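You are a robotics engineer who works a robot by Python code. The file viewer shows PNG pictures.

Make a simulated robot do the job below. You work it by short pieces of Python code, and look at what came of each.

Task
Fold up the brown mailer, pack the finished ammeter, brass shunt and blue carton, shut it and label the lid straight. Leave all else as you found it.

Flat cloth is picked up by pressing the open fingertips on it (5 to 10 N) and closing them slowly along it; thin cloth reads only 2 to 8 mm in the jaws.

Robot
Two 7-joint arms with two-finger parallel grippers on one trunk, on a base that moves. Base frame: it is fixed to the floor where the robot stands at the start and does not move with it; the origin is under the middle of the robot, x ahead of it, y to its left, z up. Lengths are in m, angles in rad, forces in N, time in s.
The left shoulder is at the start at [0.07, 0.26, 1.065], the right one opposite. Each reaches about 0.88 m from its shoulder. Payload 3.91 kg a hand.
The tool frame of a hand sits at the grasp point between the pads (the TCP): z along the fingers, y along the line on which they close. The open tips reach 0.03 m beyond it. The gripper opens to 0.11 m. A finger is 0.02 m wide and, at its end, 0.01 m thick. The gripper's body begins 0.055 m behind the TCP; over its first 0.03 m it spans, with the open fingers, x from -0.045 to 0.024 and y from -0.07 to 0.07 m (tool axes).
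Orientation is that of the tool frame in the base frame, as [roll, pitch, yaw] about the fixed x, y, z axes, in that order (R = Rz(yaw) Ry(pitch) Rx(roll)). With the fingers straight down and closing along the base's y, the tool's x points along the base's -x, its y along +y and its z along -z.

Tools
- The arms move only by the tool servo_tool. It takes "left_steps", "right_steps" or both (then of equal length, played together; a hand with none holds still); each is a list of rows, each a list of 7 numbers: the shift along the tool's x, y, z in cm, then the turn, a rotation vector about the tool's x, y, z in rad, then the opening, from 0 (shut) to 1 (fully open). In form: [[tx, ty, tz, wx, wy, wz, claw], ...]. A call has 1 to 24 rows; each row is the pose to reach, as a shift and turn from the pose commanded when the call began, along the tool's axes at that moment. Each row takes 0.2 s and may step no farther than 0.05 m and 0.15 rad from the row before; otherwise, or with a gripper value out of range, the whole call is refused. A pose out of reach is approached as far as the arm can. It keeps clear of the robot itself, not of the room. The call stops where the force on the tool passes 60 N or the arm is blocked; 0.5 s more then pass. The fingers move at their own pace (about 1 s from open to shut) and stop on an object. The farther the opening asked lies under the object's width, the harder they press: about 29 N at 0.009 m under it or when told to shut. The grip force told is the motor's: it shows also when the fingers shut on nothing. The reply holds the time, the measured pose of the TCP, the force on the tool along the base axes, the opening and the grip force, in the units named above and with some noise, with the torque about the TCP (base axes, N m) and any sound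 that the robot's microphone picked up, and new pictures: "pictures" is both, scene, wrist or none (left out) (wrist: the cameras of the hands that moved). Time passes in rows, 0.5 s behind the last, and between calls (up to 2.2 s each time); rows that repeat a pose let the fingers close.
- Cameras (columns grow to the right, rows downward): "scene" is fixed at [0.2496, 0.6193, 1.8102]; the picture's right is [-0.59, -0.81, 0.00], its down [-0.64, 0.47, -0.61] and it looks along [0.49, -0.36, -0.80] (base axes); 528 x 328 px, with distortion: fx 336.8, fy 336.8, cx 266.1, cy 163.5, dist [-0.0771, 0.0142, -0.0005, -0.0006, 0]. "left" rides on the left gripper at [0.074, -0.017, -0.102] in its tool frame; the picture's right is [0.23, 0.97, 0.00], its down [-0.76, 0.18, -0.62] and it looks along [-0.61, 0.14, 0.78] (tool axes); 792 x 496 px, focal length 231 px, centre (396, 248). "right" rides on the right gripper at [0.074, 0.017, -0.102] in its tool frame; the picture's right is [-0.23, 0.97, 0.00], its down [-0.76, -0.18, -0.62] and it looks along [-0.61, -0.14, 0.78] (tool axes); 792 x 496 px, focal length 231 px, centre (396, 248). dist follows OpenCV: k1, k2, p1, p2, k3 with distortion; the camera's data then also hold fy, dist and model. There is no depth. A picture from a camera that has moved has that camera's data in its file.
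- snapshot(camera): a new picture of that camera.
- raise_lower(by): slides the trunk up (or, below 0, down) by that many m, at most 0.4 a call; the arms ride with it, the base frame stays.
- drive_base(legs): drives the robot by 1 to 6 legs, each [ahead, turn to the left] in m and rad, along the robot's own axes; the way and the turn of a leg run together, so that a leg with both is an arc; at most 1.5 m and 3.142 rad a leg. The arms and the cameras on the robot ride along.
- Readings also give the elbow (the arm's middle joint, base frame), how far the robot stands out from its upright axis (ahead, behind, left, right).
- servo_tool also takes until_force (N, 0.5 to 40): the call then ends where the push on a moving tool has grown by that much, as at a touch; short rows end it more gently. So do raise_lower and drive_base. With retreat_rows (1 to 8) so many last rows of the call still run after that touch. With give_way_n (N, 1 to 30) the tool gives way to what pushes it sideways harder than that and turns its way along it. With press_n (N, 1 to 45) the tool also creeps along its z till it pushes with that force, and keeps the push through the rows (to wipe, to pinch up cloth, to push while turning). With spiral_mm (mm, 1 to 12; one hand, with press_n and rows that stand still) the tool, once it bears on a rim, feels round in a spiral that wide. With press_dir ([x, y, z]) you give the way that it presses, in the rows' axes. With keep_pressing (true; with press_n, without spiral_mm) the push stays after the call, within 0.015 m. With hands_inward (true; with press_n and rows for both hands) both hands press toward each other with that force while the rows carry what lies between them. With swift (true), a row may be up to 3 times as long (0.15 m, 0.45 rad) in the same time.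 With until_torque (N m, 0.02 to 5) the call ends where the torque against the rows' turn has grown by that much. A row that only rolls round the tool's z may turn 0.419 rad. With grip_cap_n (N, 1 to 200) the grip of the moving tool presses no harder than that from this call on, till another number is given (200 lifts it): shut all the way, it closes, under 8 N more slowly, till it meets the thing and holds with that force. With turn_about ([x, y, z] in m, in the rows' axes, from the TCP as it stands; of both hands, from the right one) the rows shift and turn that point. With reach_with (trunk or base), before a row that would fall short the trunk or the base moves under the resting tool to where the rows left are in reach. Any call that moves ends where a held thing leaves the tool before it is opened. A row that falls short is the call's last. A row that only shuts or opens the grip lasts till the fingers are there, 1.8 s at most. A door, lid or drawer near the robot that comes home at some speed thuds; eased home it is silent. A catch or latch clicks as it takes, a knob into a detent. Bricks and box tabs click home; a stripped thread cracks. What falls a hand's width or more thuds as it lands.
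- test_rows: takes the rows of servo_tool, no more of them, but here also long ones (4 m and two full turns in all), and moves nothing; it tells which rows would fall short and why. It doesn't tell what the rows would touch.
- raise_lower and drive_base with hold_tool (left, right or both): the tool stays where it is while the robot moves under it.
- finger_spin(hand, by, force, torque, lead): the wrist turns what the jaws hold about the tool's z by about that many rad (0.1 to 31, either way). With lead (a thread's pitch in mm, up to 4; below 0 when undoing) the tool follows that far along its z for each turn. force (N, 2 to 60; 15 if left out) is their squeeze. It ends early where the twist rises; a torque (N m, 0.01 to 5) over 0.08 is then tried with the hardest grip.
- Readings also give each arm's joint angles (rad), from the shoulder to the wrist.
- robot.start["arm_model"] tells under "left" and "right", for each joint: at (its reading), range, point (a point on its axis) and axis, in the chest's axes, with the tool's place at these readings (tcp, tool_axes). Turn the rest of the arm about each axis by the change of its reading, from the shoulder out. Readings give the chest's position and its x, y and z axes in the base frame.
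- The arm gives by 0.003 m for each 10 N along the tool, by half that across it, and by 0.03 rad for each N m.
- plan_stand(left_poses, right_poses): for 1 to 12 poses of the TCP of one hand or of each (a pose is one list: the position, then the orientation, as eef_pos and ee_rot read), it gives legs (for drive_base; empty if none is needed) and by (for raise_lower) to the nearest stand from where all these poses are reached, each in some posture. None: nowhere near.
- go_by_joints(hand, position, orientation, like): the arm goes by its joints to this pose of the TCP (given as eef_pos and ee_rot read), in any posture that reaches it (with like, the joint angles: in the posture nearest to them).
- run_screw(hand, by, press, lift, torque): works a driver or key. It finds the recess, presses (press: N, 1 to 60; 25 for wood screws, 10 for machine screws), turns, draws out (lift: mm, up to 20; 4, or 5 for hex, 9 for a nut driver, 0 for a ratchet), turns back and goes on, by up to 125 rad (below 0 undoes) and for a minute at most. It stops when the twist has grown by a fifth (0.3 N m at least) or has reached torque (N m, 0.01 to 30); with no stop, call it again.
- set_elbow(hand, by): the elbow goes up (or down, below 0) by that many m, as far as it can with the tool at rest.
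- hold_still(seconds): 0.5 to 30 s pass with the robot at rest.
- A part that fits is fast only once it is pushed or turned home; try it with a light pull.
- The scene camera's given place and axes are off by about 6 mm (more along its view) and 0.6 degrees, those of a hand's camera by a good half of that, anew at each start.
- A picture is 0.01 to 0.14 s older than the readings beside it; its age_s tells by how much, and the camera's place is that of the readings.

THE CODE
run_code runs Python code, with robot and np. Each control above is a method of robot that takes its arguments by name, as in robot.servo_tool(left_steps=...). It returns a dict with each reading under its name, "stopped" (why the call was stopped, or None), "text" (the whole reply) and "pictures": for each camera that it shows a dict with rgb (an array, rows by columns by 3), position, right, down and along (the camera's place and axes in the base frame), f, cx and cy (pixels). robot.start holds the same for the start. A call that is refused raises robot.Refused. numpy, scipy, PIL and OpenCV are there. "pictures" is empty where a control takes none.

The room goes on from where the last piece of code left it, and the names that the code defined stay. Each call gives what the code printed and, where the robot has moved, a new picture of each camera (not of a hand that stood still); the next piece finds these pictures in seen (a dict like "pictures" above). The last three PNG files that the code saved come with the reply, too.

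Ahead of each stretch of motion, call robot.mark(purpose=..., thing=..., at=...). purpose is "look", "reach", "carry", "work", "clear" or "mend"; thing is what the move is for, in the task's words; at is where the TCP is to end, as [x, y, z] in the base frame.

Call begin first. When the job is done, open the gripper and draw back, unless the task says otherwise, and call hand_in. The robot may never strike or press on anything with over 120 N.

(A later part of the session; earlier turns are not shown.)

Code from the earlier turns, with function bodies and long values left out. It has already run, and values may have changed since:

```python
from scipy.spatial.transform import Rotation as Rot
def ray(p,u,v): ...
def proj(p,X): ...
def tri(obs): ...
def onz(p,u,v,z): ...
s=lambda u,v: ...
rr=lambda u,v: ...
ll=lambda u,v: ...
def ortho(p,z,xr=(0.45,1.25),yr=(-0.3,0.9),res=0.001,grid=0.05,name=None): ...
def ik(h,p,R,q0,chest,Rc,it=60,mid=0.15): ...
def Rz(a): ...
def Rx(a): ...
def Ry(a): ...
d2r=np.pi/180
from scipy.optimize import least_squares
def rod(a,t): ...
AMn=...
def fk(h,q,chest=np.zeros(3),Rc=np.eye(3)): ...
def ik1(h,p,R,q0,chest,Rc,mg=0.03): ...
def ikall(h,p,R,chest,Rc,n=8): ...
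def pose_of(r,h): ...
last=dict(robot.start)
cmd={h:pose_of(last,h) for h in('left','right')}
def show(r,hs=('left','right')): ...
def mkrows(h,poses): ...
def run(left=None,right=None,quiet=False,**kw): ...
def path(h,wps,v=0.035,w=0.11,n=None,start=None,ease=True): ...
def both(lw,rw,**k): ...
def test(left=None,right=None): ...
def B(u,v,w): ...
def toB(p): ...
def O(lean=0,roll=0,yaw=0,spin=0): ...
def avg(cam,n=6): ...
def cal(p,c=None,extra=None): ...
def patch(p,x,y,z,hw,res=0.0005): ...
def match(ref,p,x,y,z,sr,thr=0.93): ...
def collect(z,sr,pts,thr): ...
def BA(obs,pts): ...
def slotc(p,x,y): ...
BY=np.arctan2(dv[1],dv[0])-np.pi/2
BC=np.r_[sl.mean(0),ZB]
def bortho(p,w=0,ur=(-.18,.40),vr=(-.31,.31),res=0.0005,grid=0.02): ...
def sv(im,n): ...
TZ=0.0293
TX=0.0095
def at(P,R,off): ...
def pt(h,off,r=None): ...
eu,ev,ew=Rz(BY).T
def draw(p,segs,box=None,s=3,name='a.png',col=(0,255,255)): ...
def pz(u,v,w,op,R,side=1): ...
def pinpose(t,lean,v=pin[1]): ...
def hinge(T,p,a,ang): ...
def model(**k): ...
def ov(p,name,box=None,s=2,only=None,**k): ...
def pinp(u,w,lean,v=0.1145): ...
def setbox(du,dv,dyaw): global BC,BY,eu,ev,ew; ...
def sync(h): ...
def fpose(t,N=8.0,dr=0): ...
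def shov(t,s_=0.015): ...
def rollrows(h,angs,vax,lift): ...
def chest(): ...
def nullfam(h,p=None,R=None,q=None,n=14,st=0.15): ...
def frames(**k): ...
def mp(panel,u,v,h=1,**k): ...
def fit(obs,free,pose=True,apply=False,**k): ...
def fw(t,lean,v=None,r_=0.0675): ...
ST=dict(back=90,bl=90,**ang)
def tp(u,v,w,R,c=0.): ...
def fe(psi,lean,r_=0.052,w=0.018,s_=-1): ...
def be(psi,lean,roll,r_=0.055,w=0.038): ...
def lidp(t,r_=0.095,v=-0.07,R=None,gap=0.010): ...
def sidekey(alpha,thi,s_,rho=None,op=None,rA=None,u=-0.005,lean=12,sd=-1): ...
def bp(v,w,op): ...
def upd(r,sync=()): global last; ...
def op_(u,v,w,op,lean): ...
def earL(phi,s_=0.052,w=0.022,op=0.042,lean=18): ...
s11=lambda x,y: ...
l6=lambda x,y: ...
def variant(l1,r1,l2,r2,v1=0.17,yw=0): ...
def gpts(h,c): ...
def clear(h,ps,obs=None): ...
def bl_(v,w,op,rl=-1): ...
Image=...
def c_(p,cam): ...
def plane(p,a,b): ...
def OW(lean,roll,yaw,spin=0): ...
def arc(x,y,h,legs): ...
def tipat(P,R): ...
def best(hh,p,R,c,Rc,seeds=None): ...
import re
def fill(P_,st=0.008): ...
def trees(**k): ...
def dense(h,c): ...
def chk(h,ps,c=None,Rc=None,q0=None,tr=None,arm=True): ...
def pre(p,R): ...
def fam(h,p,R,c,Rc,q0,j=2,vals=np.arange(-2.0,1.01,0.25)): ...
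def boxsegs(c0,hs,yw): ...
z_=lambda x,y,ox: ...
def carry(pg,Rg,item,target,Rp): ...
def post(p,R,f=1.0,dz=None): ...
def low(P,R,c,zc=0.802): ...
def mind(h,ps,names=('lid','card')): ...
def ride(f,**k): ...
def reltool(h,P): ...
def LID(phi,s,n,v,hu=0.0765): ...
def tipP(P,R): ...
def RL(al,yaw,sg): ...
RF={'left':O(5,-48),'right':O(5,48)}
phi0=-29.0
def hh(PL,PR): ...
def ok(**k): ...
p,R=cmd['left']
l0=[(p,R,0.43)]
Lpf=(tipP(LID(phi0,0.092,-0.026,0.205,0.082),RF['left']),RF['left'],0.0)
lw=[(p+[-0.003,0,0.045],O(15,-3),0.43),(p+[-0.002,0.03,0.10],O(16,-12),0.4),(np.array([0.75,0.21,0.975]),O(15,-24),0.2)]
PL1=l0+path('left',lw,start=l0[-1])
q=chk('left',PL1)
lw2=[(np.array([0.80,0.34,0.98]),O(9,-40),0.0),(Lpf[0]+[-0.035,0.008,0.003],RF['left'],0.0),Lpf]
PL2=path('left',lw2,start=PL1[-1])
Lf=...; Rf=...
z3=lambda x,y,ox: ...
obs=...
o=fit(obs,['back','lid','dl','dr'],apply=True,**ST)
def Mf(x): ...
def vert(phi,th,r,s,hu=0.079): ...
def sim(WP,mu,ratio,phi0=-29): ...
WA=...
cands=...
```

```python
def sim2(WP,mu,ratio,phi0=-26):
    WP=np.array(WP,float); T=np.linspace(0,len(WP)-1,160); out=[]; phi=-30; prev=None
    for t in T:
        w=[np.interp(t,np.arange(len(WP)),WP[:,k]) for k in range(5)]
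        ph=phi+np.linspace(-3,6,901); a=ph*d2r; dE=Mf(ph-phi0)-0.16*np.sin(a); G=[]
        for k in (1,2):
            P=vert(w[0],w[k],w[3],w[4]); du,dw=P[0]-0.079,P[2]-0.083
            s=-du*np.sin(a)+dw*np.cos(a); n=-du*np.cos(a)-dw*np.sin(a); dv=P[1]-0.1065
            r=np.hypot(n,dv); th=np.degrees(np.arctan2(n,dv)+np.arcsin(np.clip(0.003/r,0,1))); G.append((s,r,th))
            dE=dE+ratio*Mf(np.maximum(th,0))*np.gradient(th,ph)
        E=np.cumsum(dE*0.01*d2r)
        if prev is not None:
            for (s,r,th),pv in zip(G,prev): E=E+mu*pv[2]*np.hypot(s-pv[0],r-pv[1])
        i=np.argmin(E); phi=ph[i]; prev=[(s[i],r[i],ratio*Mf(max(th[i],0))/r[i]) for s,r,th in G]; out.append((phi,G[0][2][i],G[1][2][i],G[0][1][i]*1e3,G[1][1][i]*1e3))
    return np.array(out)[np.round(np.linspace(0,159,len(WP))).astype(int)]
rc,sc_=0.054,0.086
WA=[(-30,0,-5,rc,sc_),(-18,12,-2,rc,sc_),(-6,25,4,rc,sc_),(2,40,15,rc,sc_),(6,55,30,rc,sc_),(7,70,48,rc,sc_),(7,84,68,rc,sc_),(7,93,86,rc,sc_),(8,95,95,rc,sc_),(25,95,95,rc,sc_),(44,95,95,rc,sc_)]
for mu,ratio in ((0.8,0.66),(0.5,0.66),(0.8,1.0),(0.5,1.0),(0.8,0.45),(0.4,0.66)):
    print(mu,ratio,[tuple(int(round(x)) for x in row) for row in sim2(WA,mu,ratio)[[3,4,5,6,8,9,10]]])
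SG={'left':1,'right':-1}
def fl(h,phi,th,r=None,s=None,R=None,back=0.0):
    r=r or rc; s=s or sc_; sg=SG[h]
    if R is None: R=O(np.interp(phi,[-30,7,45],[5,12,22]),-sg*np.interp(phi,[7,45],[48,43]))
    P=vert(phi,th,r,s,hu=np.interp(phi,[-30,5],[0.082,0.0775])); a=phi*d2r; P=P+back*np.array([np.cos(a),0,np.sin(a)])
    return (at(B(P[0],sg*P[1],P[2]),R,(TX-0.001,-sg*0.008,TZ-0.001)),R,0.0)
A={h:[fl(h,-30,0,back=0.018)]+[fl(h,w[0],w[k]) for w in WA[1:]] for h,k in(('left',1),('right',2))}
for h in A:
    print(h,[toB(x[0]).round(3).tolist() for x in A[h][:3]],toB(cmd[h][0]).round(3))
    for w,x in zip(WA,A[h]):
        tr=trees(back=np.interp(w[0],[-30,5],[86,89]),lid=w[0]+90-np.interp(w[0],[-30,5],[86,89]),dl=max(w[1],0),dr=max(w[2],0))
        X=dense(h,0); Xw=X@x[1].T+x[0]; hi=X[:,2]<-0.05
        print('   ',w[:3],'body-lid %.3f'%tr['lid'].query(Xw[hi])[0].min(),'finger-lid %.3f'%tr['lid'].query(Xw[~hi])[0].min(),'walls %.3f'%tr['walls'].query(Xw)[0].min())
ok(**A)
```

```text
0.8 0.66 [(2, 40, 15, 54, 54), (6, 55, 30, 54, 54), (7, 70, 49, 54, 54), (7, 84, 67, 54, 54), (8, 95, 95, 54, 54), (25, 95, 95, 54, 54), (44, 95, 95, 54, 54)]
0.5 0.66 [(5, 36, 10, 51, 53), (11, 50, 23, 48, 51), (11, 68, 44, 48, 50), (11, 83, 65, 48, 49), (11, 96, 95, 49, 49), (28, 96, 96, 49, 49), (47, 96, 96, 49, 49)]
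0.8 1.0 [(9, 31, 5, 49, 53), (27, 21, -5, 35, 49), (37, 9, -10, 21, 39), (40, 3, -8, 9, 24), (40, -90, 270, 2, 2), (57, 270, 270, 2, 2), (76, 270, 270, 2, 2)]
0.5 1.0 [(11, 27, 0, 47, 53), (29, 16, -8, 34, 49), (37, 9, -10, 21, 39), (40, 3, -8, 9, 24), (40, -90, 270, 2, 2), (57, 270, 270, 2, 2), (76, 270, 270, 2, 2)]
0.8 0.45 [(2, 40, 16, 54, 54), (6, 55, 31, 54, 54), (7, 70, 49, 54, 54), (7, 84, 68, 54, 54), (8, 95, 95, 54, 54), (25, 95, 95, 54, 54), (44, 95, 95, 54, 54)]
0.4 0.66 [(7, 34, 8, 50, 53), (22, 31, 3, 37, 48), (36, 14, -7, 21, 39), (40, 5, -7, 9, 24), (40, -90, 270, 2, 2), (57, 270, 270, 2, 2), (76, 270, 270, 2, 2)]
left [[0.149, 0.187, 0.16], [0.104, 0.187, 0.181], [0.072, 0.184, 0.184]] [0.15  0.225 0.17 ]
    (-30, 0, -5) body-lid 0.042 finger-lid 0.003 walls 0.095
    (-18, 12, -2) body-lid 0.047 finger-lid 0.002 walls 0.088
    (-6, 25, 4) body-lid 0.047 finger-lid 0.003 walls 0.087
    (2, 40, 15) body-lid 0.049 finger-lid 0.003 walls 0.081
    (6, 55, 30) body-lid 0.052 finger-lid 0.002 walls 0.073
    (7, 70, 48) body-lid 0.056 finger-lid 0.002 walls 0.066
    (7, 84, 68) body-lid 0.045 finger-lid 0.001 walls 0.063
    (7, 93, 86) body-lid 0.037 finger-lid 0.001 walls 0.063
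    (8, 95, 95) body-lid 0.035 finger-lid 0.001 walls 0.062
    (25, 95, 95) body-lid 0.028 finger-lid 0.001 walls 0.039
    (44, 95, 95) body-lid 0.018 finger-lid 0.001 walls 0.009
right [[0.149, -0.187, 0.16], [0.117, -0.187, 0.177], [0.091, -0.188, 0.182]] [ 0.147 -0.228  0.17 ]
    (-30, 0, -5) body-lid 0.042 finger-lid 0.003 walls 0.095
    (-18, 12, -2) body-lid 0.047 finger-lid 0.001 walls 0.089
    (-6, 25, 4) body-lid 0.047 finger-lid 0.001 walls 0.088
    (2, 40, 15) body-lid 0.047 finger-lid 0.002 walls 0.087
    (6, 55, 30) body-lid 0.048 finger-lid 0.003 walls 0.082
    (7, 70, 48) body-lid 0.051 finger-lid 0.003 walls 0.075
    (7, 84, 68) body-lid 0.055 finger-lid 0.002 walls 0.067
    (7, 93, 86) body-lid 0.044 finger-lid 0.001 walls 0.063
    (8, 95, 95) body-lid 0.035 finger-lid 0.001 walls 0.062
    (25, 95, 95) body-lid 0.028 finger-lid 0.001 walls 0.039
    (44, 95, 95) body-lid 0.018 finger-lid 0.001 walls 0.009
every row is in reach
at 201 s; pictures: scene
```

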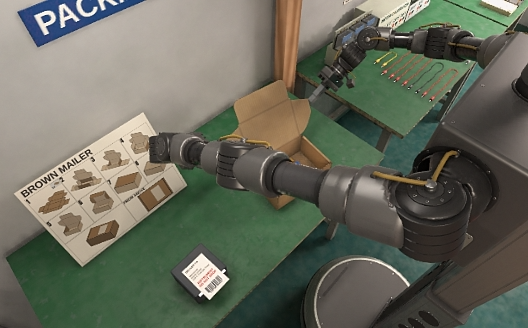

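```python
a=both(A['left'][:4],A['right'][:4],v=0.02)
robot.mark(purpose='work',thing='brown mailer, dust flaps',at=a['left'][-1][0].tolist())
r=run(**a)
def lidst(phi,tl,tr_,tk=0,bk=None):
    bk=bk or float(np.interp(phi,[-30,5],[86,89])); return {**ST,'back':bk,'lid':phi+90-bk,'dl':tl,'dr':tr_,'tuck':tk}
def look2(st,bl=(60,0,560,330),br=(240,0,740,330),s=2.6,only=('lid','tuck','dl','dr','back','ol','or','front')):
    global Lf,Rf
    Lf=avg('left',2); Rf=avg('right',2)
    ov(Lf,'/tmp/b.png',bl,s,only=only,**st); ov(Rf,'/tmp/c.png',br,s,only=only,**st)
look2(lidst(2,40,15))
```

```text
t 204.2 stopped: None
 left: p [0.792  0.2997 0.9858] err mm [0.6 0.8 2. ] rot err 0.009 F [-0.2, -0.1, -0.2] M [0.02, -0.01, 0.0] w 0.0002 g 23.1 q [ 1.22  0.71 -1.75  1.38 -0.52  0.44  2.23]
 right: p [ 0.8106 -0.0644  0.9869] err mm [-2.3  0.3  2.3] rot err 0.003 F [-0.1, 0.1, 0.5] M [0.01, -0.01, -0.01] w 0.0 g 3.3 q [ 0.71  0.79 -1.03  1.72 -0.74 -0.12  2.29]
  > left joints allow a turn about the tool's z of: [5.585, -1.047]
  > right joints allow a turn about the tool's z of: [0.698, -5.585]
  > stops so far: 1
at 204 s; pictures: scene, right, left, b.png, c.png
```

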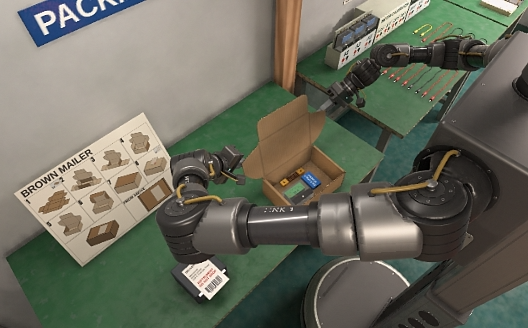

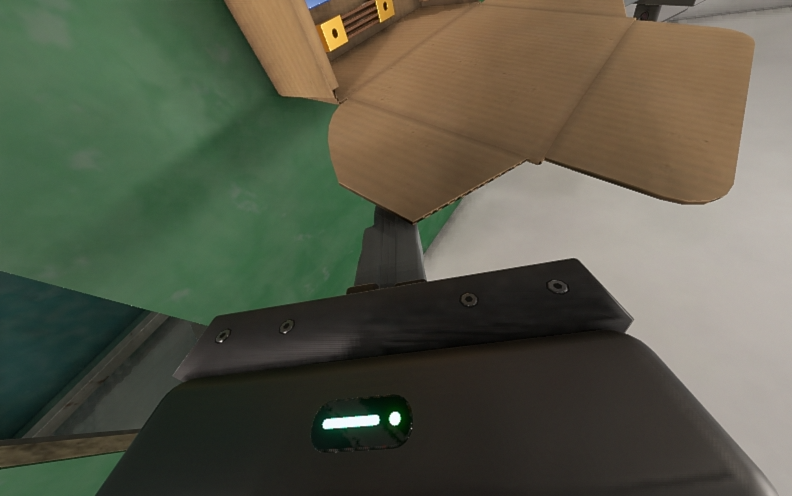

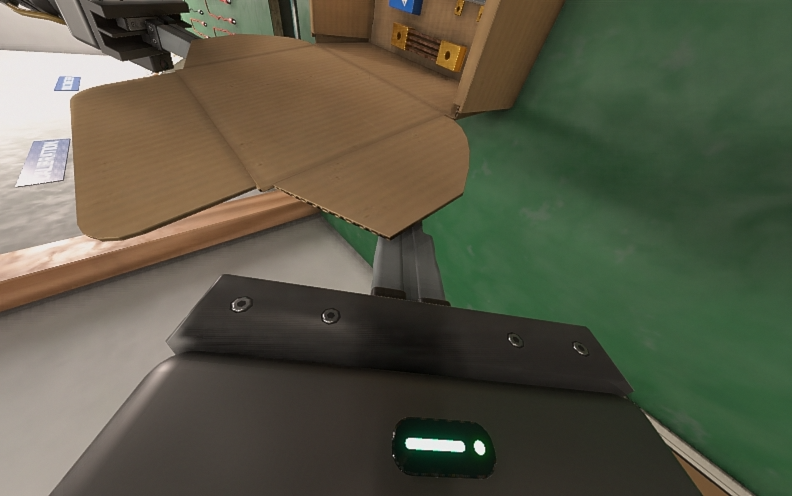

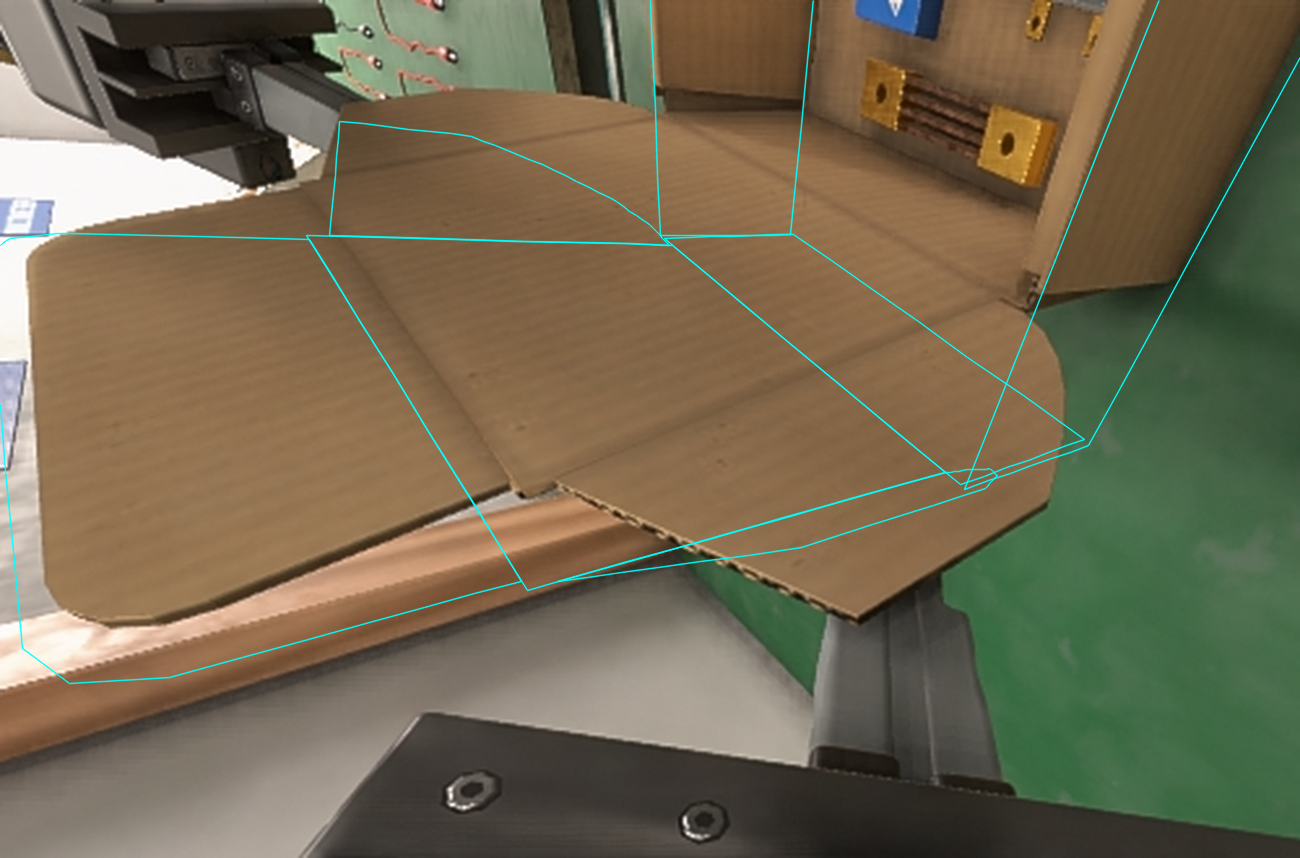

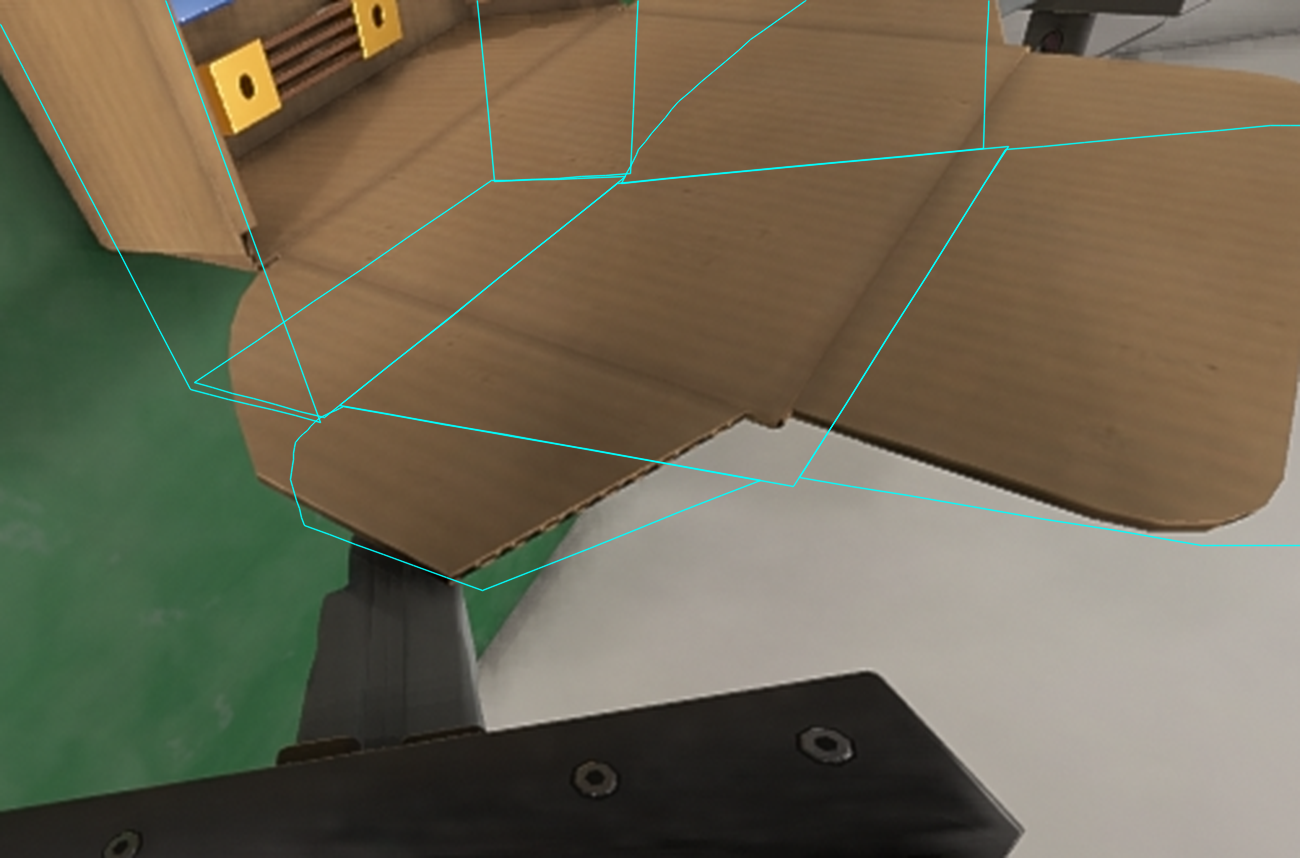

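```python
sc=avg('scene',4); Lf=avg('left',3); Rf=avg('right',3)
zl=lambda x,y:(60+x/2.6,y/2.6); zr=lambda x,y:(240+x/2.6,y/2.6)
obs=[(Lf,'dl',275,181,*zl(858,616)),(Lf,'dl',226,181,*zl(1047,503)),(Lf,'lid',309,106.5,*zl(521,492)),(Lf,'lid',309,-106.5,*zl(304,186)),(Lf,'dr',275,-181,*zl(343,105)),(Lf,'base',78,119,*zl(1176,279)),(Lf,'lid',159,106.5,*zl(1005,298)),(Lf,'lid',159,-106.5,*zl(665,115)),(Lf,'base',76.5,-110.5,*zl(812,112)),
(Rf,'dr',275,-181,*zr(455,577)),(Rf,'dr',226,-181,*zr(259,475)),(Rf,'lid',309,-106.5,*zr(780,424)),(Rf,'lid',309,106.5,*zr(1028,48)),(Rf,'base',78,-119,*zr(104,246)),(Rf,'lid',159,-106.5,*zr(275,257))]
BC0,BY0=BC.copy(),BY
o=fit(obs,['back','lid','dl','dr'],apply=True,**ST); ST.update(o); print(BC,BY/d2r)
ov(sc,'/tmp/a.png',(220,70,380,240),6,only=('lid','tuck','dl','dr','back','ol','or','front'),**ST)
ov(Lf,'/tmp/b.png',(60,0,560,330),2.6,only=('lid','tuck','dl','dr','back','ol','or','front'),**ST)
```

```text
du,dv,dyaw [-63.32  -7.21   3.  ] {'back': np.float64(84.3), 'lid': np.float64(-6.5), 'dl': np.float64(4.0), 'dr': np.float64(4.2)} res [ 0.1  0.7 -0.9 -0.9 -1.3  1.5 -1.8  1.  -0.7 -0.5 -0.4 -1.6 -1.2 -1.3  0.9  0.8 -1.7 -0.4 -0.9  0.6  0.9 -0.2  4.1  1.2  2.   1.6  0.1 -0.1  2.2 -1.8]
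[0.6828 0.1147 0.8023] 3.0244583543620998
at 204 s; pictures: a.png, b.png
```

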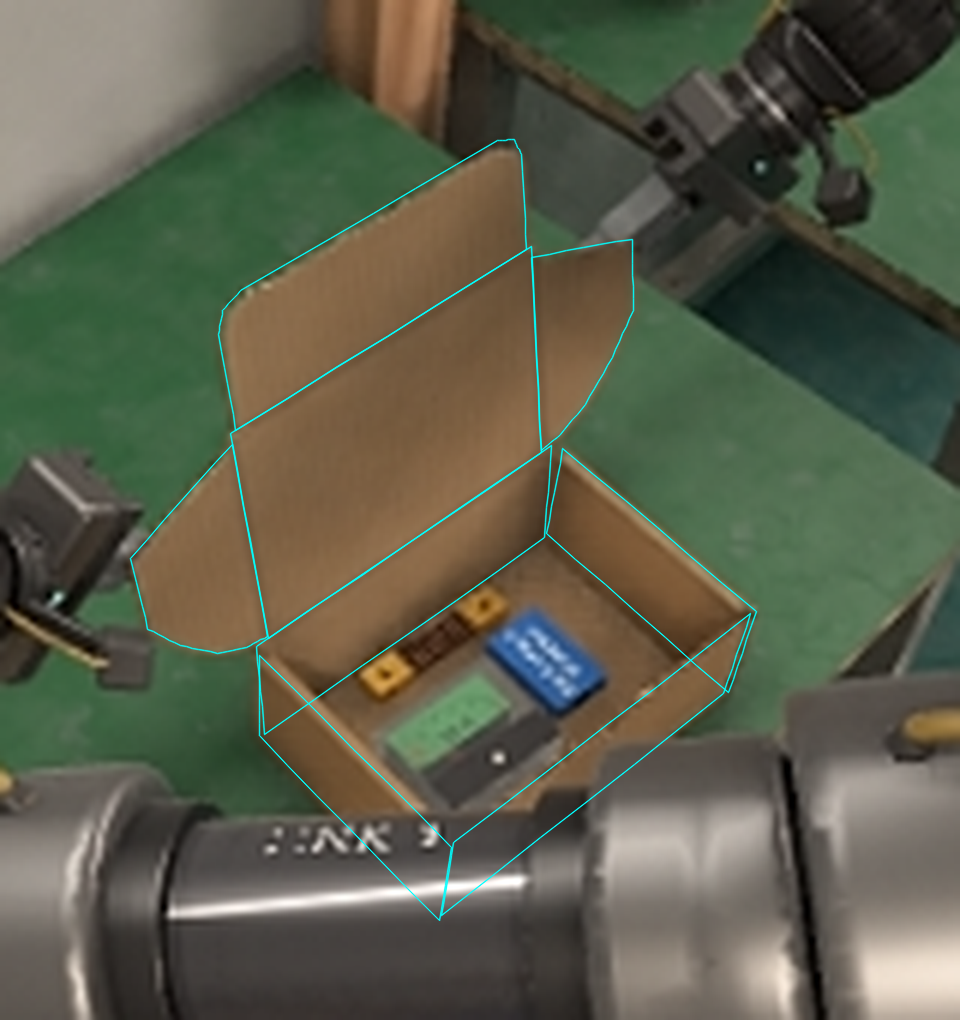

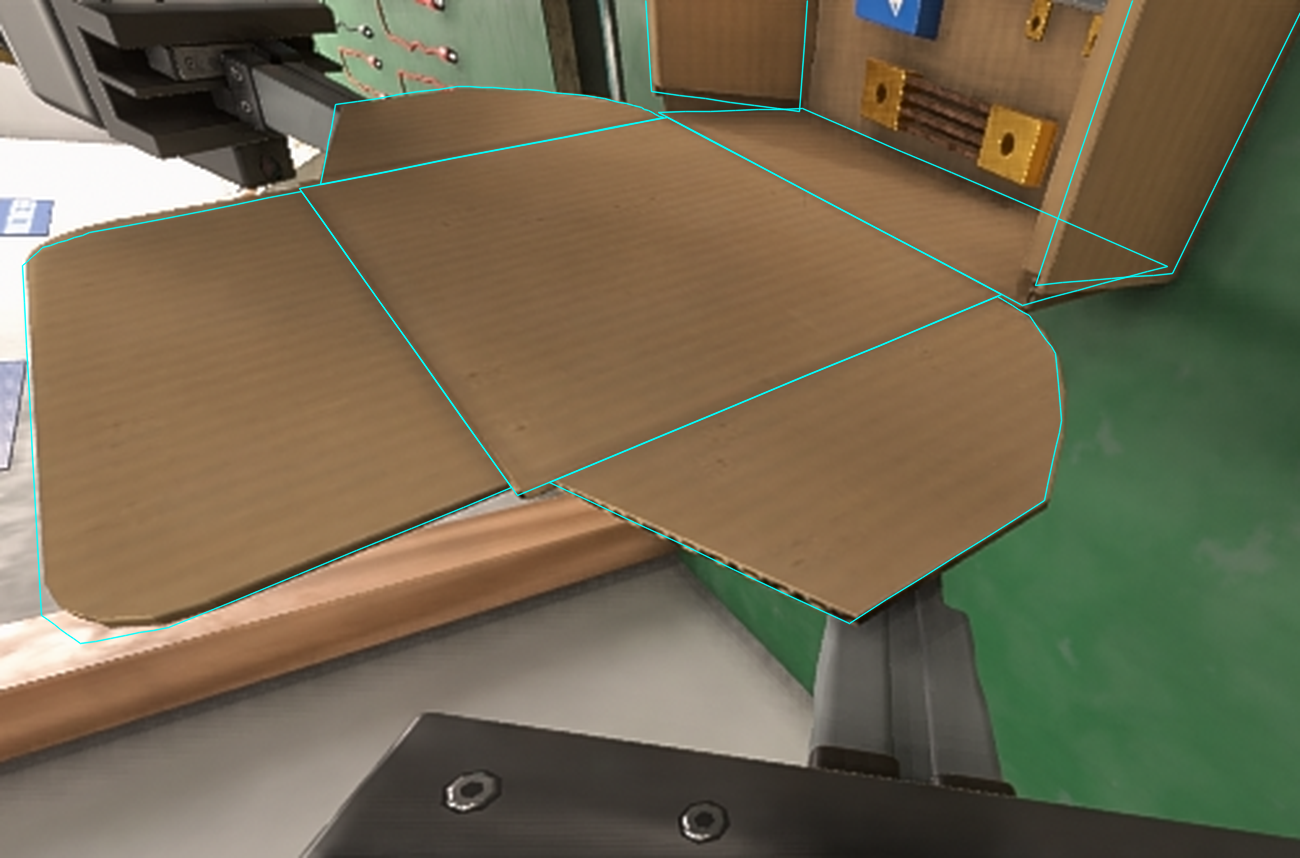

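```python
def FG(h,phi,th,beta=35,c=0.0,out=0.0,du=0.0,hu=None,s0=0.103,r0=0.058,dw=0.0):
    sg=SG[h]; a=phi*d2r; t=th*d2r; b=beta*d2r
    S=np.array([-np.sin(a),0,np.cos(a)]); N=np.array([-np.cos(a),0,-np.sin(a)]); V=np.array([0,sg,0.])
    f=np.cos(t)*V+np.sin(t)*N; m=-np.sin(t)*V+np.cos(t)*N
    z=-S*np.cos(b)-f*np.sin(b); x=f*np.cos(b)-S*np.sin(b); R=Rz(BY)@np.array([x,np.cross(z,x),z]).T
    P=np.array([(0.083 if hu is None else hu)+du,0,0.083+dw])+0.1065*V+s0*S+r0*f-0.0015*m-out*z
    return (tipP(B(*P),R),R,c)
BETA={'left':35,'right':20}
phg=-21
pre_={h:FG(h,phg,0,BETA[h],0.45,0.042) for h in SG}
W0={}
for h,sg in SG.items():
    p,R=cmd[h]; Rm=Rot.from_matrix(R)*Rot.from_rotvec(0.35*(Rot.from_matrix(R).inv()*Rot.from_matrix(pre_[h][1])).as_rotvec())
    W0[h]=[(p+0.02*eu+sg*0.006*ev,R,0.0),(p+0.03*eu+sg*0.045*ev+0.02*ew,Rm.as_matrix(),0.1),pre_[h]]
a0=both(W0['left'],W0['right']); print(len(a0['left']))
tr=trees(**lidst(-22,0,0,0,85))
for h in SG: print(np.round([tr['lid'].query(dense(h,c)@R.T+p)[0].min() for p,R,c in a0[h]],3))
def seqA(h,b): return [FG(h,phg,0,b)]+[FG(h,ph,th,b,du=du) for ph,th,du in((-14,30,0.015),(-6,62,0.04),(2,93,0.06),(15,93,0.06),(30,93,0.06),(45,93,0.06))]
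full={h:a0[h]+seqA(h,BETA[h]) for h in SG}
ok(**full)
c_,Rc_0=chest()
for h in SG:
    q=np.array(last[h+'_joint angles'])
    for p,R,c in full[h]: 
        q,e,mg,pts=ik1(h,p,R,q,c_,Rc_0)
    print(h,q.round(2),e,pts[3].round(2),toB(p).round(3))
```

```text
18
[0.004 0.004 0.007 0.01  0.013 0.012 0.015 0.015 0.016 0.019 0.02  0.021 0.023 0.025 0.028 0.03  0.031 0.031]
[0.005 0.01  0.014 0.016 0.018 0.021 0.023 0.023 0.023 0.022 0.022 0.023 0.024 0.026 0.028 0.03  0.032 0.032]
left hand would fall short: row 22, 23, 24 (row 22: joint 5, 7 at its end (1 is at the shoulder); short by 0.003 m and 0.052 rad; another posture of the arm reaches the last pose; with reach_with the robot looks for a place from which the rows are in reach)
right hand would fall short: row 22, 23, 24 (row 22: joint 5, 7 at its end (1 is at the shoulder); short by 0.018 m and 0.279 rad; another posture of the arm reaches the last pose; with reach_with the robot looks for a place from which the rows are in reach)
left [ 1.11  0.04 -2.54  1.77 -0.46 -1.98  2.97] 0.030992996678538255 [0.61 0.34 1.2 ] [0.    0.104 0.12 ]
right [ 0.98  0.15 -2.19  1.84 -0.41 -1.93  2.7 ] 0.00013158553719526102 [ 0.68 -0.2   1.17] [ 0.003 -0.104  0.127]
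at 204 s; pictures: scene
```

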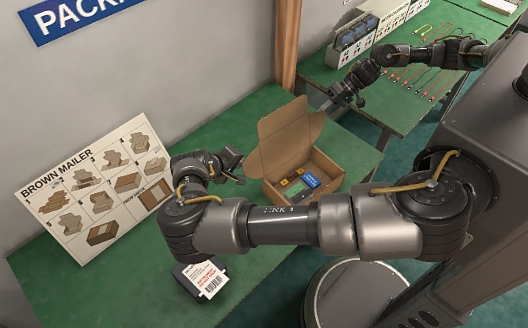

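```python
def family(h,p,R,c=None,Rc=None,nseed=40,mgmin=0.05):
    if c is None: c,Rc=chest()
    rg=AMn[h]['rg']; out=[]; rs=np.random.RandomState(0)
    for j3 in np.arange(-2.4,1.3,0.3):
        for q0 in ([0.8,0.4,j3,1.5,-1.0,-0.5,2.2],[0.3,0.3,j3,1.5,0,-1.0,0.3],[-0.2,0.3,j3,1.8,0,0.3,-0.3]):
            def f(x):
                P_,T,_,_=fk(h,x,c,Rc); return np.r_[P_-p,0.3*Rot.from_matrix(T@R.T).as_rotvec(),0.3*(x[2]-j3)]
            def J(x):
                P_,T,pts,axs=fk(h,x,c,Rc); return np.vstack([np.cross(axs,P_-pts).T,0.3*axs.T,0.3*np.eye(7)[2]])
            s_=least_squares(f,q0,J,bounds=(rg[:,0],rg[:,1]),max_nfev=40)
            if np.linalg.norm(s_.fun)<0.001 and not any(np.abs(s_.x-o[0]).max()<0.05 for o in out):
                out.append((s_.x,fk(h,s_.x,c,Rc)[2][3]))
    return out
for h in SG:
    print(h,'now',np.round(last[h+'_joint angles'],2),last[h+'_elbow'])
    sq=seqA(h,BETA[h])
    for i in (0,3,4,5,6):
        F_=family(h,*sq[i][:2]); print(' ',i,' | '.join('j3 %.1f z%.2f j5 %.1f j6 %.1f j7 %.1f'%(q[2],e[2],q[4],q[5],q[6]) for q,e in F_[::2]))
```

```text
left now [ 1.22  0.71 -1.75  1.38 -0.52  0.44  2.23] [0.5369, 0.5563, 1.2793]
  0 j3 -2.4 z1.36 j5 -0.5 j6 1.0 j7 1.1 | j3 0.9 z1.23 j5 -1.4 j6 -1.9 j7 -0.4
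  3 j3 -1.5 z1.12 j5 1.4 j6 -1.7 j7 0.0 | j3 -0.9 z1.06 j5 0.3 j6 -1.6 j7 0.6 | j3 -0.3 z1.03 j5 -1.1 j6 -1.6 j7 1.3
  4 j3 -2.4 z1.24 j5 1.1 j6 -1.5 j7 1.2 | j3 -1.8 z1.21 j5 -0.6 j6 -1.5 j7 2.3 | j3 -1.2 z1.04 j5 1.4 j6 -1.2 j7 -0.3 | j3 -0.6 z1.02 j5 1.0 j6 -1.0 j7 -0.6
  5 j3 -2.4 z1.25 j5 -0.6 j6 -1.8 j7 3.0 | j3 -1.2 z1.03 j5 1.1 j6 -0.7 j7 0.1 | j3 -0.6 z1.02 j5 0.6 j6 -0.6 j7 -0.1
  6 j3 -1.5 z1.04 j5 1.3 j6 -0.3 j7 0.4 | j3 -0.9 z1.02 j5 0.8 j6 -0.1 j7 0.2 | j3 -0.3 z1.03 j5 0.2 j6 -0.0 j7 -0.1
right now [ 0.71  0.79 -1.03  1.72 -0.74 -0.12  2.29] [0.6093, -0.4401, 1.1884]
  0 j3 -2.4 z1.40 j5 -0.5 j6 0.7 j7 1.4 | j3 -1.8 z1.33 j5 -1.2 j6 0.5 j7 1.0
  3 j3 -1.2 z1.09 j5 0.9 j6 -2.0 j7 0.5 | j3 -0.6 z1.04 j5 -0.1 j6 -1.9 j7 0.9
  4 j3 -2.1 z1.19 j5 1.4 j6 -1.9 j7 0.8 | j3 -1.5 z1.11 j5 0.6 j6 -1.8 j7 1.1 | j3 -0.9 z1.05 j5 -0.4 j6 -1.8 j7 1.5 | j3 -0.3 z1.03 j5 -1.4 j6 -1.9 j7 1.8
  5 j3 -2.4 z1.22 j5 0.8 j6 -1.8 j7 1.8 | j3 -1.8 z1.15 j5 -0.2 j6 -1.8 j7 2.2 | j3 -1.2 z1.08 j5 -1.2 j6 -1.8 j7 2.5 | j3 -0.6 z1.04 j5 1.1 j6 -0.7 j7 -0.7
  6 j3 -2.4 z1.19 j5 -0.0 j6 -1.9 j7 2.5 | j3 -1.8 z1.12 j5 -1.1 j6 -2.0 j7 3.0 | j3 -0.9 z1.02 j5 1.1 j6 -0.4 j7 -0.2
at 204 s; pictures: none, as the robot has not moved
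```

```python
def seqA(h,b,D,phe=45): return [FG(h,phg,0,b)]+[FG(h,ph,th,b,du=du*D) for ph,th,du in((-14,30,0.25),(-6,62,0.65),(2,93,1),(12,93,1),(22,93,1),(32,93,1),(39,93,1),(phe,93,1))]
def tt(**k):
    a={h+'_steps':[[float(v) for v in row] for row in mkrows(h,x)] for h,x in k.items()}
    return [l[:130] for l in robot.test_rows(**a)['text'].split('\n')]
for D in (0.06,0.10,0.13,0.16):
  for bl_b,br_b in ((35,20),(35,0),(15,35)):
    BB={'left':bl_b,'right':br_b}
    print(D,BB,tt(**{h:W0[h][:2]+[FG(h,phg,0,BB[h],0.45,0.042)]+seqA(h,BB[h],D) for h in SG}))
```

```text
0.06 {'left': 35, 'right': 20} ['left hand would fall short: row 7, 8, 11, 12 (row 7: joint 5, 7 at its end (1 is at the shoulder); short by 0.003 m and 0.052 rad;', 'right hand would fall short: row 7, 8, 9, 10, 11, 12 (row 7: joint 5, 7 at its end (1 is at the shoulder); short by 0.019 m and 0.']
0.06 {'left': 35, 'right': 0} ['left hand would fall short: row 7, 8, 11, 12 (row 7: joint 5, 7 at its end (1 is at the shoulder); short by 0.003 m and 0.052 rad;', 'right hand would fall short: row 7, 8, 9, 10, 11, 12 (row 7: joint 5, 7 at its end (1 is at the shoulder); short by 0.005 m and 0.']
0.06 {'left': 15, 'right': 35} ['left hand would fall short: row 8, 9, 10 (row 8: joint 5, 7 at its end (1 is at the shoulder); short by 0.007 m and 0.052 rad; ano', 'right hand would fall short: row 7, 8, 9, 10, 11, 12 (row 7: joint 5, 7 at its end (1 is at the shoulder); short by 0.025 m and 0.']
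0.1 {'left': 35, 'right': 20} ['left hand would fall short: row 11, 12 (row 11: joint 3, 7 at its end (1 is at the shoulder); short by 0.013 m and 0.087 rad; anot', 'right hand would fall short: row 7, 8, 9, 10, 11, 12 (row 7: joint 5, 7 at its end (1 is at the shoulder); short by 0.01 m and 0.1']
0.1 {'left': 35, 'right': 0} ['left hand would fall short: row 11, 12 (row 11: joint 3, 7 at its end (1 is at the shoulder); short by 0.013 m and 0.087 rad; anot', 'right hand would fall short: row 8, 9, 10, 11, 12 (row 8: joint 5, 7 at its end (1 is at the shoulder); short by 0.016 m and 0.105']
0.1 {'left': 15, 'right': 35} ['right hand would fall short: row 7, 8, 9, 10, 11, 12 (row 7: joint 5, 7 at its end (1 is at the shoulder); short by 0.018 m and 0.']
0.13 {'left': 35, 'right': 20} ['left hand would fall short: row 11, 12 (row 11: joint 3, 7 at its end (1 is at the shoulder); short by 0.018 m and 0.122 rad; anot', 'right hand would fall short: row 7, 8, 9, 10, 11, 12 (row 7: joint 5, 7 at its end (1 is at the shoulder); short by 0.003 m and 0.']
0.13 {'left': 35, 'right': 0} ['left hand would fall short: row 11, 12 (row 11: joint 3, 7 at its end (1 is at the shoulder); short by 0.018 m and 0.122 rad; anot', 'right hand would fall short: row 9, 10, 11, 12 (row 9: joint 5, 7 at its end (1 is at the shoulder); short by 0.02 m and 0.14 rad;']
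0.13 {'left': 15, 'right': 35} ['right hand would fall short: row 7, 8, 9, 10 (row 7: joint 5, 7 at its end (1 is at the shoulder); short by 0.01 m and 0.14 rad; a']
0.16 {'left': 35, 'right': 20} ['left hand would fall short: row 10, 11, 12 (row 10: joint 3, 7 at its end (1 is at the shoulder); short by 0.005 m and 0.035 rad; ', 'right hand would fall short: row 8, 9, 10 (row 8: joint 5, 7 at its end (1 is at the shoulder); short by 0.007 m and 0.052 rad; an']
0.16 {'left': 35, 'right': 0} ['left hand would fall short: row 10, 11, 12 (row 10: joint 3, 7 at its end (1 is at the shoulder); short by 0.005 m and 0.035 rad; ']
0.16 {'left': 15, 'right': 35} ['right hand would fall short: row 8, 9 (row 8: joint 5, 7 at its end (1 is at the shoulder); short by 0.023 m and 0.175 rad; anothe']
at 204 s; pictures: scene
```

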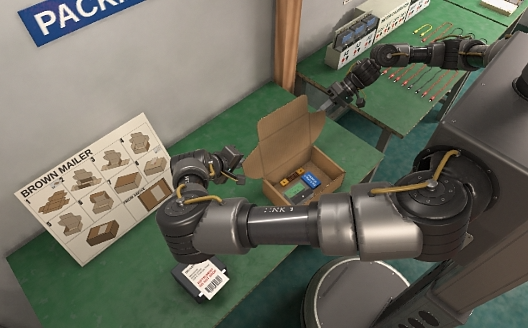

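```python
def moved(pose,f,D,dv,dy):
    p,R,c=pose; Q=Rz(f*dy*d2r); return (Q@(p-BC)+BC+f*(D*eu+dv*ev),Q@R,c)
GR={'left':dict(beta=28,s0=0.106,r0=0.062),'right':dict(beta=0,s0=0.102,r0=0.060)}
def seqB(h,D,dv,dy,phe=42): return [FG(h,phg,0,**GR[h])]+[moved(FG(h,ph,th,**GR[h]),f,D,dv,dy) for ph,th,f in((-14,30,0.3),(-6,62,0.75),(2,93,1),(12,93,1),(22,93,1),(32,93,1),(38,93,1),(phe,93,1))]
def short(t):
    out=[]
    for l in t:
        m=re.search(r'(left|right) hand would fall short: row ([\d, ]+)\(.*?short by ([\d.]+) m and ([\d.]+)',l)
        if m: out.append('%s r%s %s/%s'%(m[1][0],m[2].replace(' ',''),m[3],m[4]))
        elif 'every' not in l: out.append(l)
    return out or 'OK'
def tt(**k):
    a={h+'_steps':[[float(v) for v in row] for row in mkrows(h,x)] for h,x in k.items()}
    return short(robot.test_rows(**a)['text'].split('\n'))
for D in (0.09,0.13):
  for dv in (-0.04,0.0,0.05):
    for dy in (-10,0,10):
        print(D,dv,dy,tt(**{h:W0[h][:2]+[FG(h,phg,0,c=0.45,out=0.042,**GR[h])]+seqB(h,D,dv,dy) for h in SG}))
```

```text
0.09 -0.04 -10 ['l r10 0.012/0.07', 'r r7,8,9,10,11,12 0.008/0.192']
0.09 -0.04 0 ['l r8,9 0.021/0.14', 'r r8,9,10,11,12 0.02/0.14']
0.09 -0.04 10 ['l r7,8,9,10,11,12 0.018/0.209']
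0.09 0.0 -10 ['r r7,8,9,10,11,12 0.012/0.192']
0.09 0.0 0 ['l r12 0.007/0.052', 'r r8,9,10,11,12 0.023/0.157']
0.09 0.0 10 ['l r7,8,9,10,11,12 0.012/0.157', 'r r10 0.019/0.14']
0.09 0.05 -10 ['r r7,8,9,10,11,12 0.016/0.209']
0.09 0.05 0 ['l r10,11,12 0.013/0.087', 'r r8,9,10,11,12 0.022/0.157']
0.09 0.05 10 ['l r7,8,9,10 0.005/0.087', 'r r10,11 0.025/0.175']
0.13 -0.04 -10 ['r r8,9,10,11,12 0.026/0.192']
0.13 -0.04 0 ['r r9,10,11,12 0.018/0.122']
0.13 -0.04 10 ['l r7,8,9,10,11 0.008/0.087']
0.13 0.0 -10 ['r r7,8,9,10,11,12 0.003/0.052']
0.13 0.0 0 ['l r12 0.011/0.07', 'r r9,10,11,12 0.022/0.157']
0.13 0.0 10 ['l r7,8,9,10 0.003/0.052']
0.13 0.05 -10 ['r r7,8,9,10,11,12 0.003/0.052']
0.13 0.05 0 ['r r9,10,11,12 0.02/0.14']
0.13 0.05 10 ['l r8 0.007/0.052']
at 204 s; pictures: scene
```

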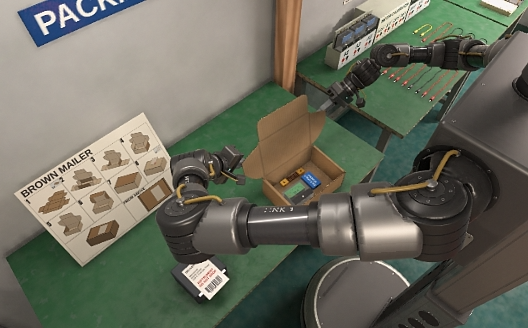

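```python
def moved2(pose,fD,fy,D,dv,dy,dz=0):
    p,R,c=pose; Q=Rz(fy*dy*d2r); return (Q@(p-BC)+BC+fD*(D*eu+dv*ev)+[0,0,dz],Q@R,c)
KF=((-14,30,0.3,0.0),(-6,62,0.7,0.1),(2,93,0.95,0.25),(12,93,1,0.5),(22,93,1,0.85),(32,93,1,1),(38,93,1,1),(42,93,1,1))
def seqC(h,D,dv,dy,dz=0): return [moved2(FG(h,phg,0,**GR[h]),0,0,0,0,0,dz)]+[moved2(FG(h,ph,th,**GR[h]),f,fy,D,dv,dy,dz) for ph,th,f,fy in KF]
for dz in (0,0.08):
  for D in (0.10,0.125,0.15):
    for dv in (-0.03,0.01):
      for dy in (6.5,10):
        print(dz,D,dv,dy,tt(**{h:W0[h][:2]+[FG(h,phg,0,c=0.45,out=0.042,dw=dz,**GR[h])]+seqC(h,D,dv,dy,dz) for h in SG}))
```

```text
0 0.1 -0.03 6.5 ['l r8,9,10,11 0.026/0.175', 'r r9,10,11,12 0.023/0.175']
0 0.1 -0.03 10 ['l r8,9,10,11,12 0.026/0.175']
0 0.1 0.01 6.5 ['l r8,9 0.007/0.052', 'r r8,9,10,11,12 0.005/0.052']
0 0.1 0.01 10 ['l r8,9,10,11 0.019/0.122']
0 0.125 -0.03 6.5 OK
0 0.125 -0.03 10 ['l r8,9,10 0.011/0.07']
0 0.125 0.01 6.5 OK
0 0.125 0.01 10 ['l r9 0.016/0.087']
0 0.15 -0.03 6.5 OK
0 0.15 -0.03 10 OK
0 0.15 0.01 6.5 OK
0 0.15 0.01 10 OK
0.08 0.1 -0.03 6.5 ['l r7,8,9,10,11,12 0.01/0.122', 'r r8,9,10,11,12 0.02/0.175']
0.08 0.1 -0.03 10 ['l r7,8,9,10,11,12 0.012/0.14', 'r r8,9,10,11,12 0.019/0.175']
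0.08 0.1 0.01 6.5 ['l r7,8,9,10,11,12 0.006/0.087', 'r r8,9,10,11,12 0.02/0.192']
0.08 0.1 0.01 10 ['l r7,8,9,10,11,12 0.007/0.105', 'r r8,9,10,11,12 0.018/0.175']
0.08 0.125 -0.03 6.5 ['l r7,8,9,10,11,12 0.005/0.052', 'r r8,9,10,11,12 0.009/0.087']
0.08 0.125 -0.03 10 ['l r7,8,9,10,11,12 0.006/0.07', 'r r9,10,11,12 0.022/0.175']
0.08 0.125 0.01 6.5 ['l r8,9,10,11,12 0.024/0.175', 'r r8,9,10,11,12 0.01/0.087']
0.08 0.125 0.01 10 ['l r8,9,10,11,12 0.026/0.192', 'r r8,9,10,11,12 0.005/0.052']
0.08 0.15 -0.03 6.5 ['l r8,9,10,11,12 0.02/0.157', 'r r9,10,11,12 0.011/0.087']
0.08 0.15 -0.03 10 ['l r8,9,10,11,12 0.025/0.175']
0.08 0.15 0.01 6.5 ['l r8,9,10,11,12 0.01/0.07', 'r r9,10,11,12 0.015/0.122']
0.08 0.15 0.01 10 ['l r8,9,10,11,12 0.017/0.122', 'r r10,11,12 0.006/0.052']
at 204 s; pictures: scene
```

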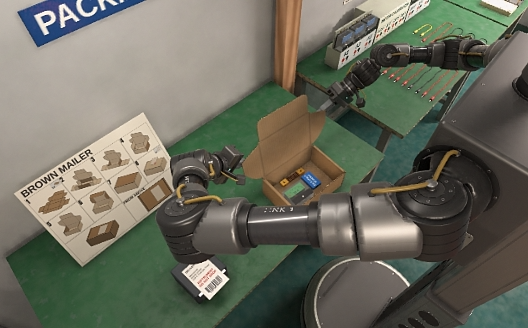

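```python
pre_={h:FG(h,phg,0,c=0.45,out=0.042,**GR[h]) for h in SG}
for h,sg in SG.items():
    p,R=cmd[h]; Rm=Rot.from_matrix(R)*Rot.from_rotvec(0.35*(Rot.from_matrix(R).inv()*Rot.from_matrix(pre_[h][1])).as_rotvec())
    W0[h]=[(p+0.02*eu+sg*0.006*ev,R,0.0),(p+0.03*eu+sg*0.04*ev+0.03*ew,Rm.as_matrix(),0.1),pre_[h]]
a0=both(W0['left'],W0['right']); print(len(a0['left']))
tr=trees(**lidst(-22,0,0,0,85))
D_=[]
for h in SG: d=[tr['lid'].query(dense(h,c)@R.T+p)[0].min() for p,R,c in a0[h]]; print(np.round(d,3)); D_+=d[2:]
print(tt(**{h:W0[h]+seqC(h,0.14,-0.01,7) for h in SG}))
if min(D_)>0.006 and ok(**a0):
    robot.mark(purpose='mend',thing='brown mailer, dust flaps',at=pre_['left'][0].tolist())
    r=run(**a0,grip_cap_n=200)
    look2(lidst(-22,0,0,0,85),(100,0,600,330),(200,0,700,330))
```

```text
20
[0.004 0.004 0.006 0.008 0.009 0.009 0.008 0.011 0.014 0.018 0.021 0.023 0.026 0.029 0.031 0.033 0.034 0.035 0.035 0.034]
[0.005 0.009 0.012 0.014 0.015 0.015 0.017 0.021 0.023 0.022 0.022 0.023 0.023 0.024 0.025 0.026 0.027 0.028 0.03  0.024]
OK
every row is in reach
t 209.1 stopped: None
 left: p [0.8172 0.3251 1.045 ] err mm [0.3 1.1 2.5] rot err 0.013 F [0.7, -0.2, -0.1] M [-0.03, 0.0, -0.03] w 0.0499 g 0.1 q [ 1.63  0.27 -2.41  0.95 -0.74  1.08  0.93]
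 right: p [ 0.8373 -0.0438  1.0479] err mm [-0.6  0.1  1.4] rot err 0.010 F [-0.5, 0.1, -0.4] M [-0.01, 0.02, 0.01] w 0.0499 g 0.1 q [ 1.63  0.11 -2.17  1.06 -1.27  0.65  1.03]
  > left joints allow a turn about the tool's z of: [4.014, -2.793]
  > right joints allow a turn about the tool's z of: [2.094, -4.363]
  > stops so far: 1
at 209 s; pictures: scene, right, left, b.png, c.png
```

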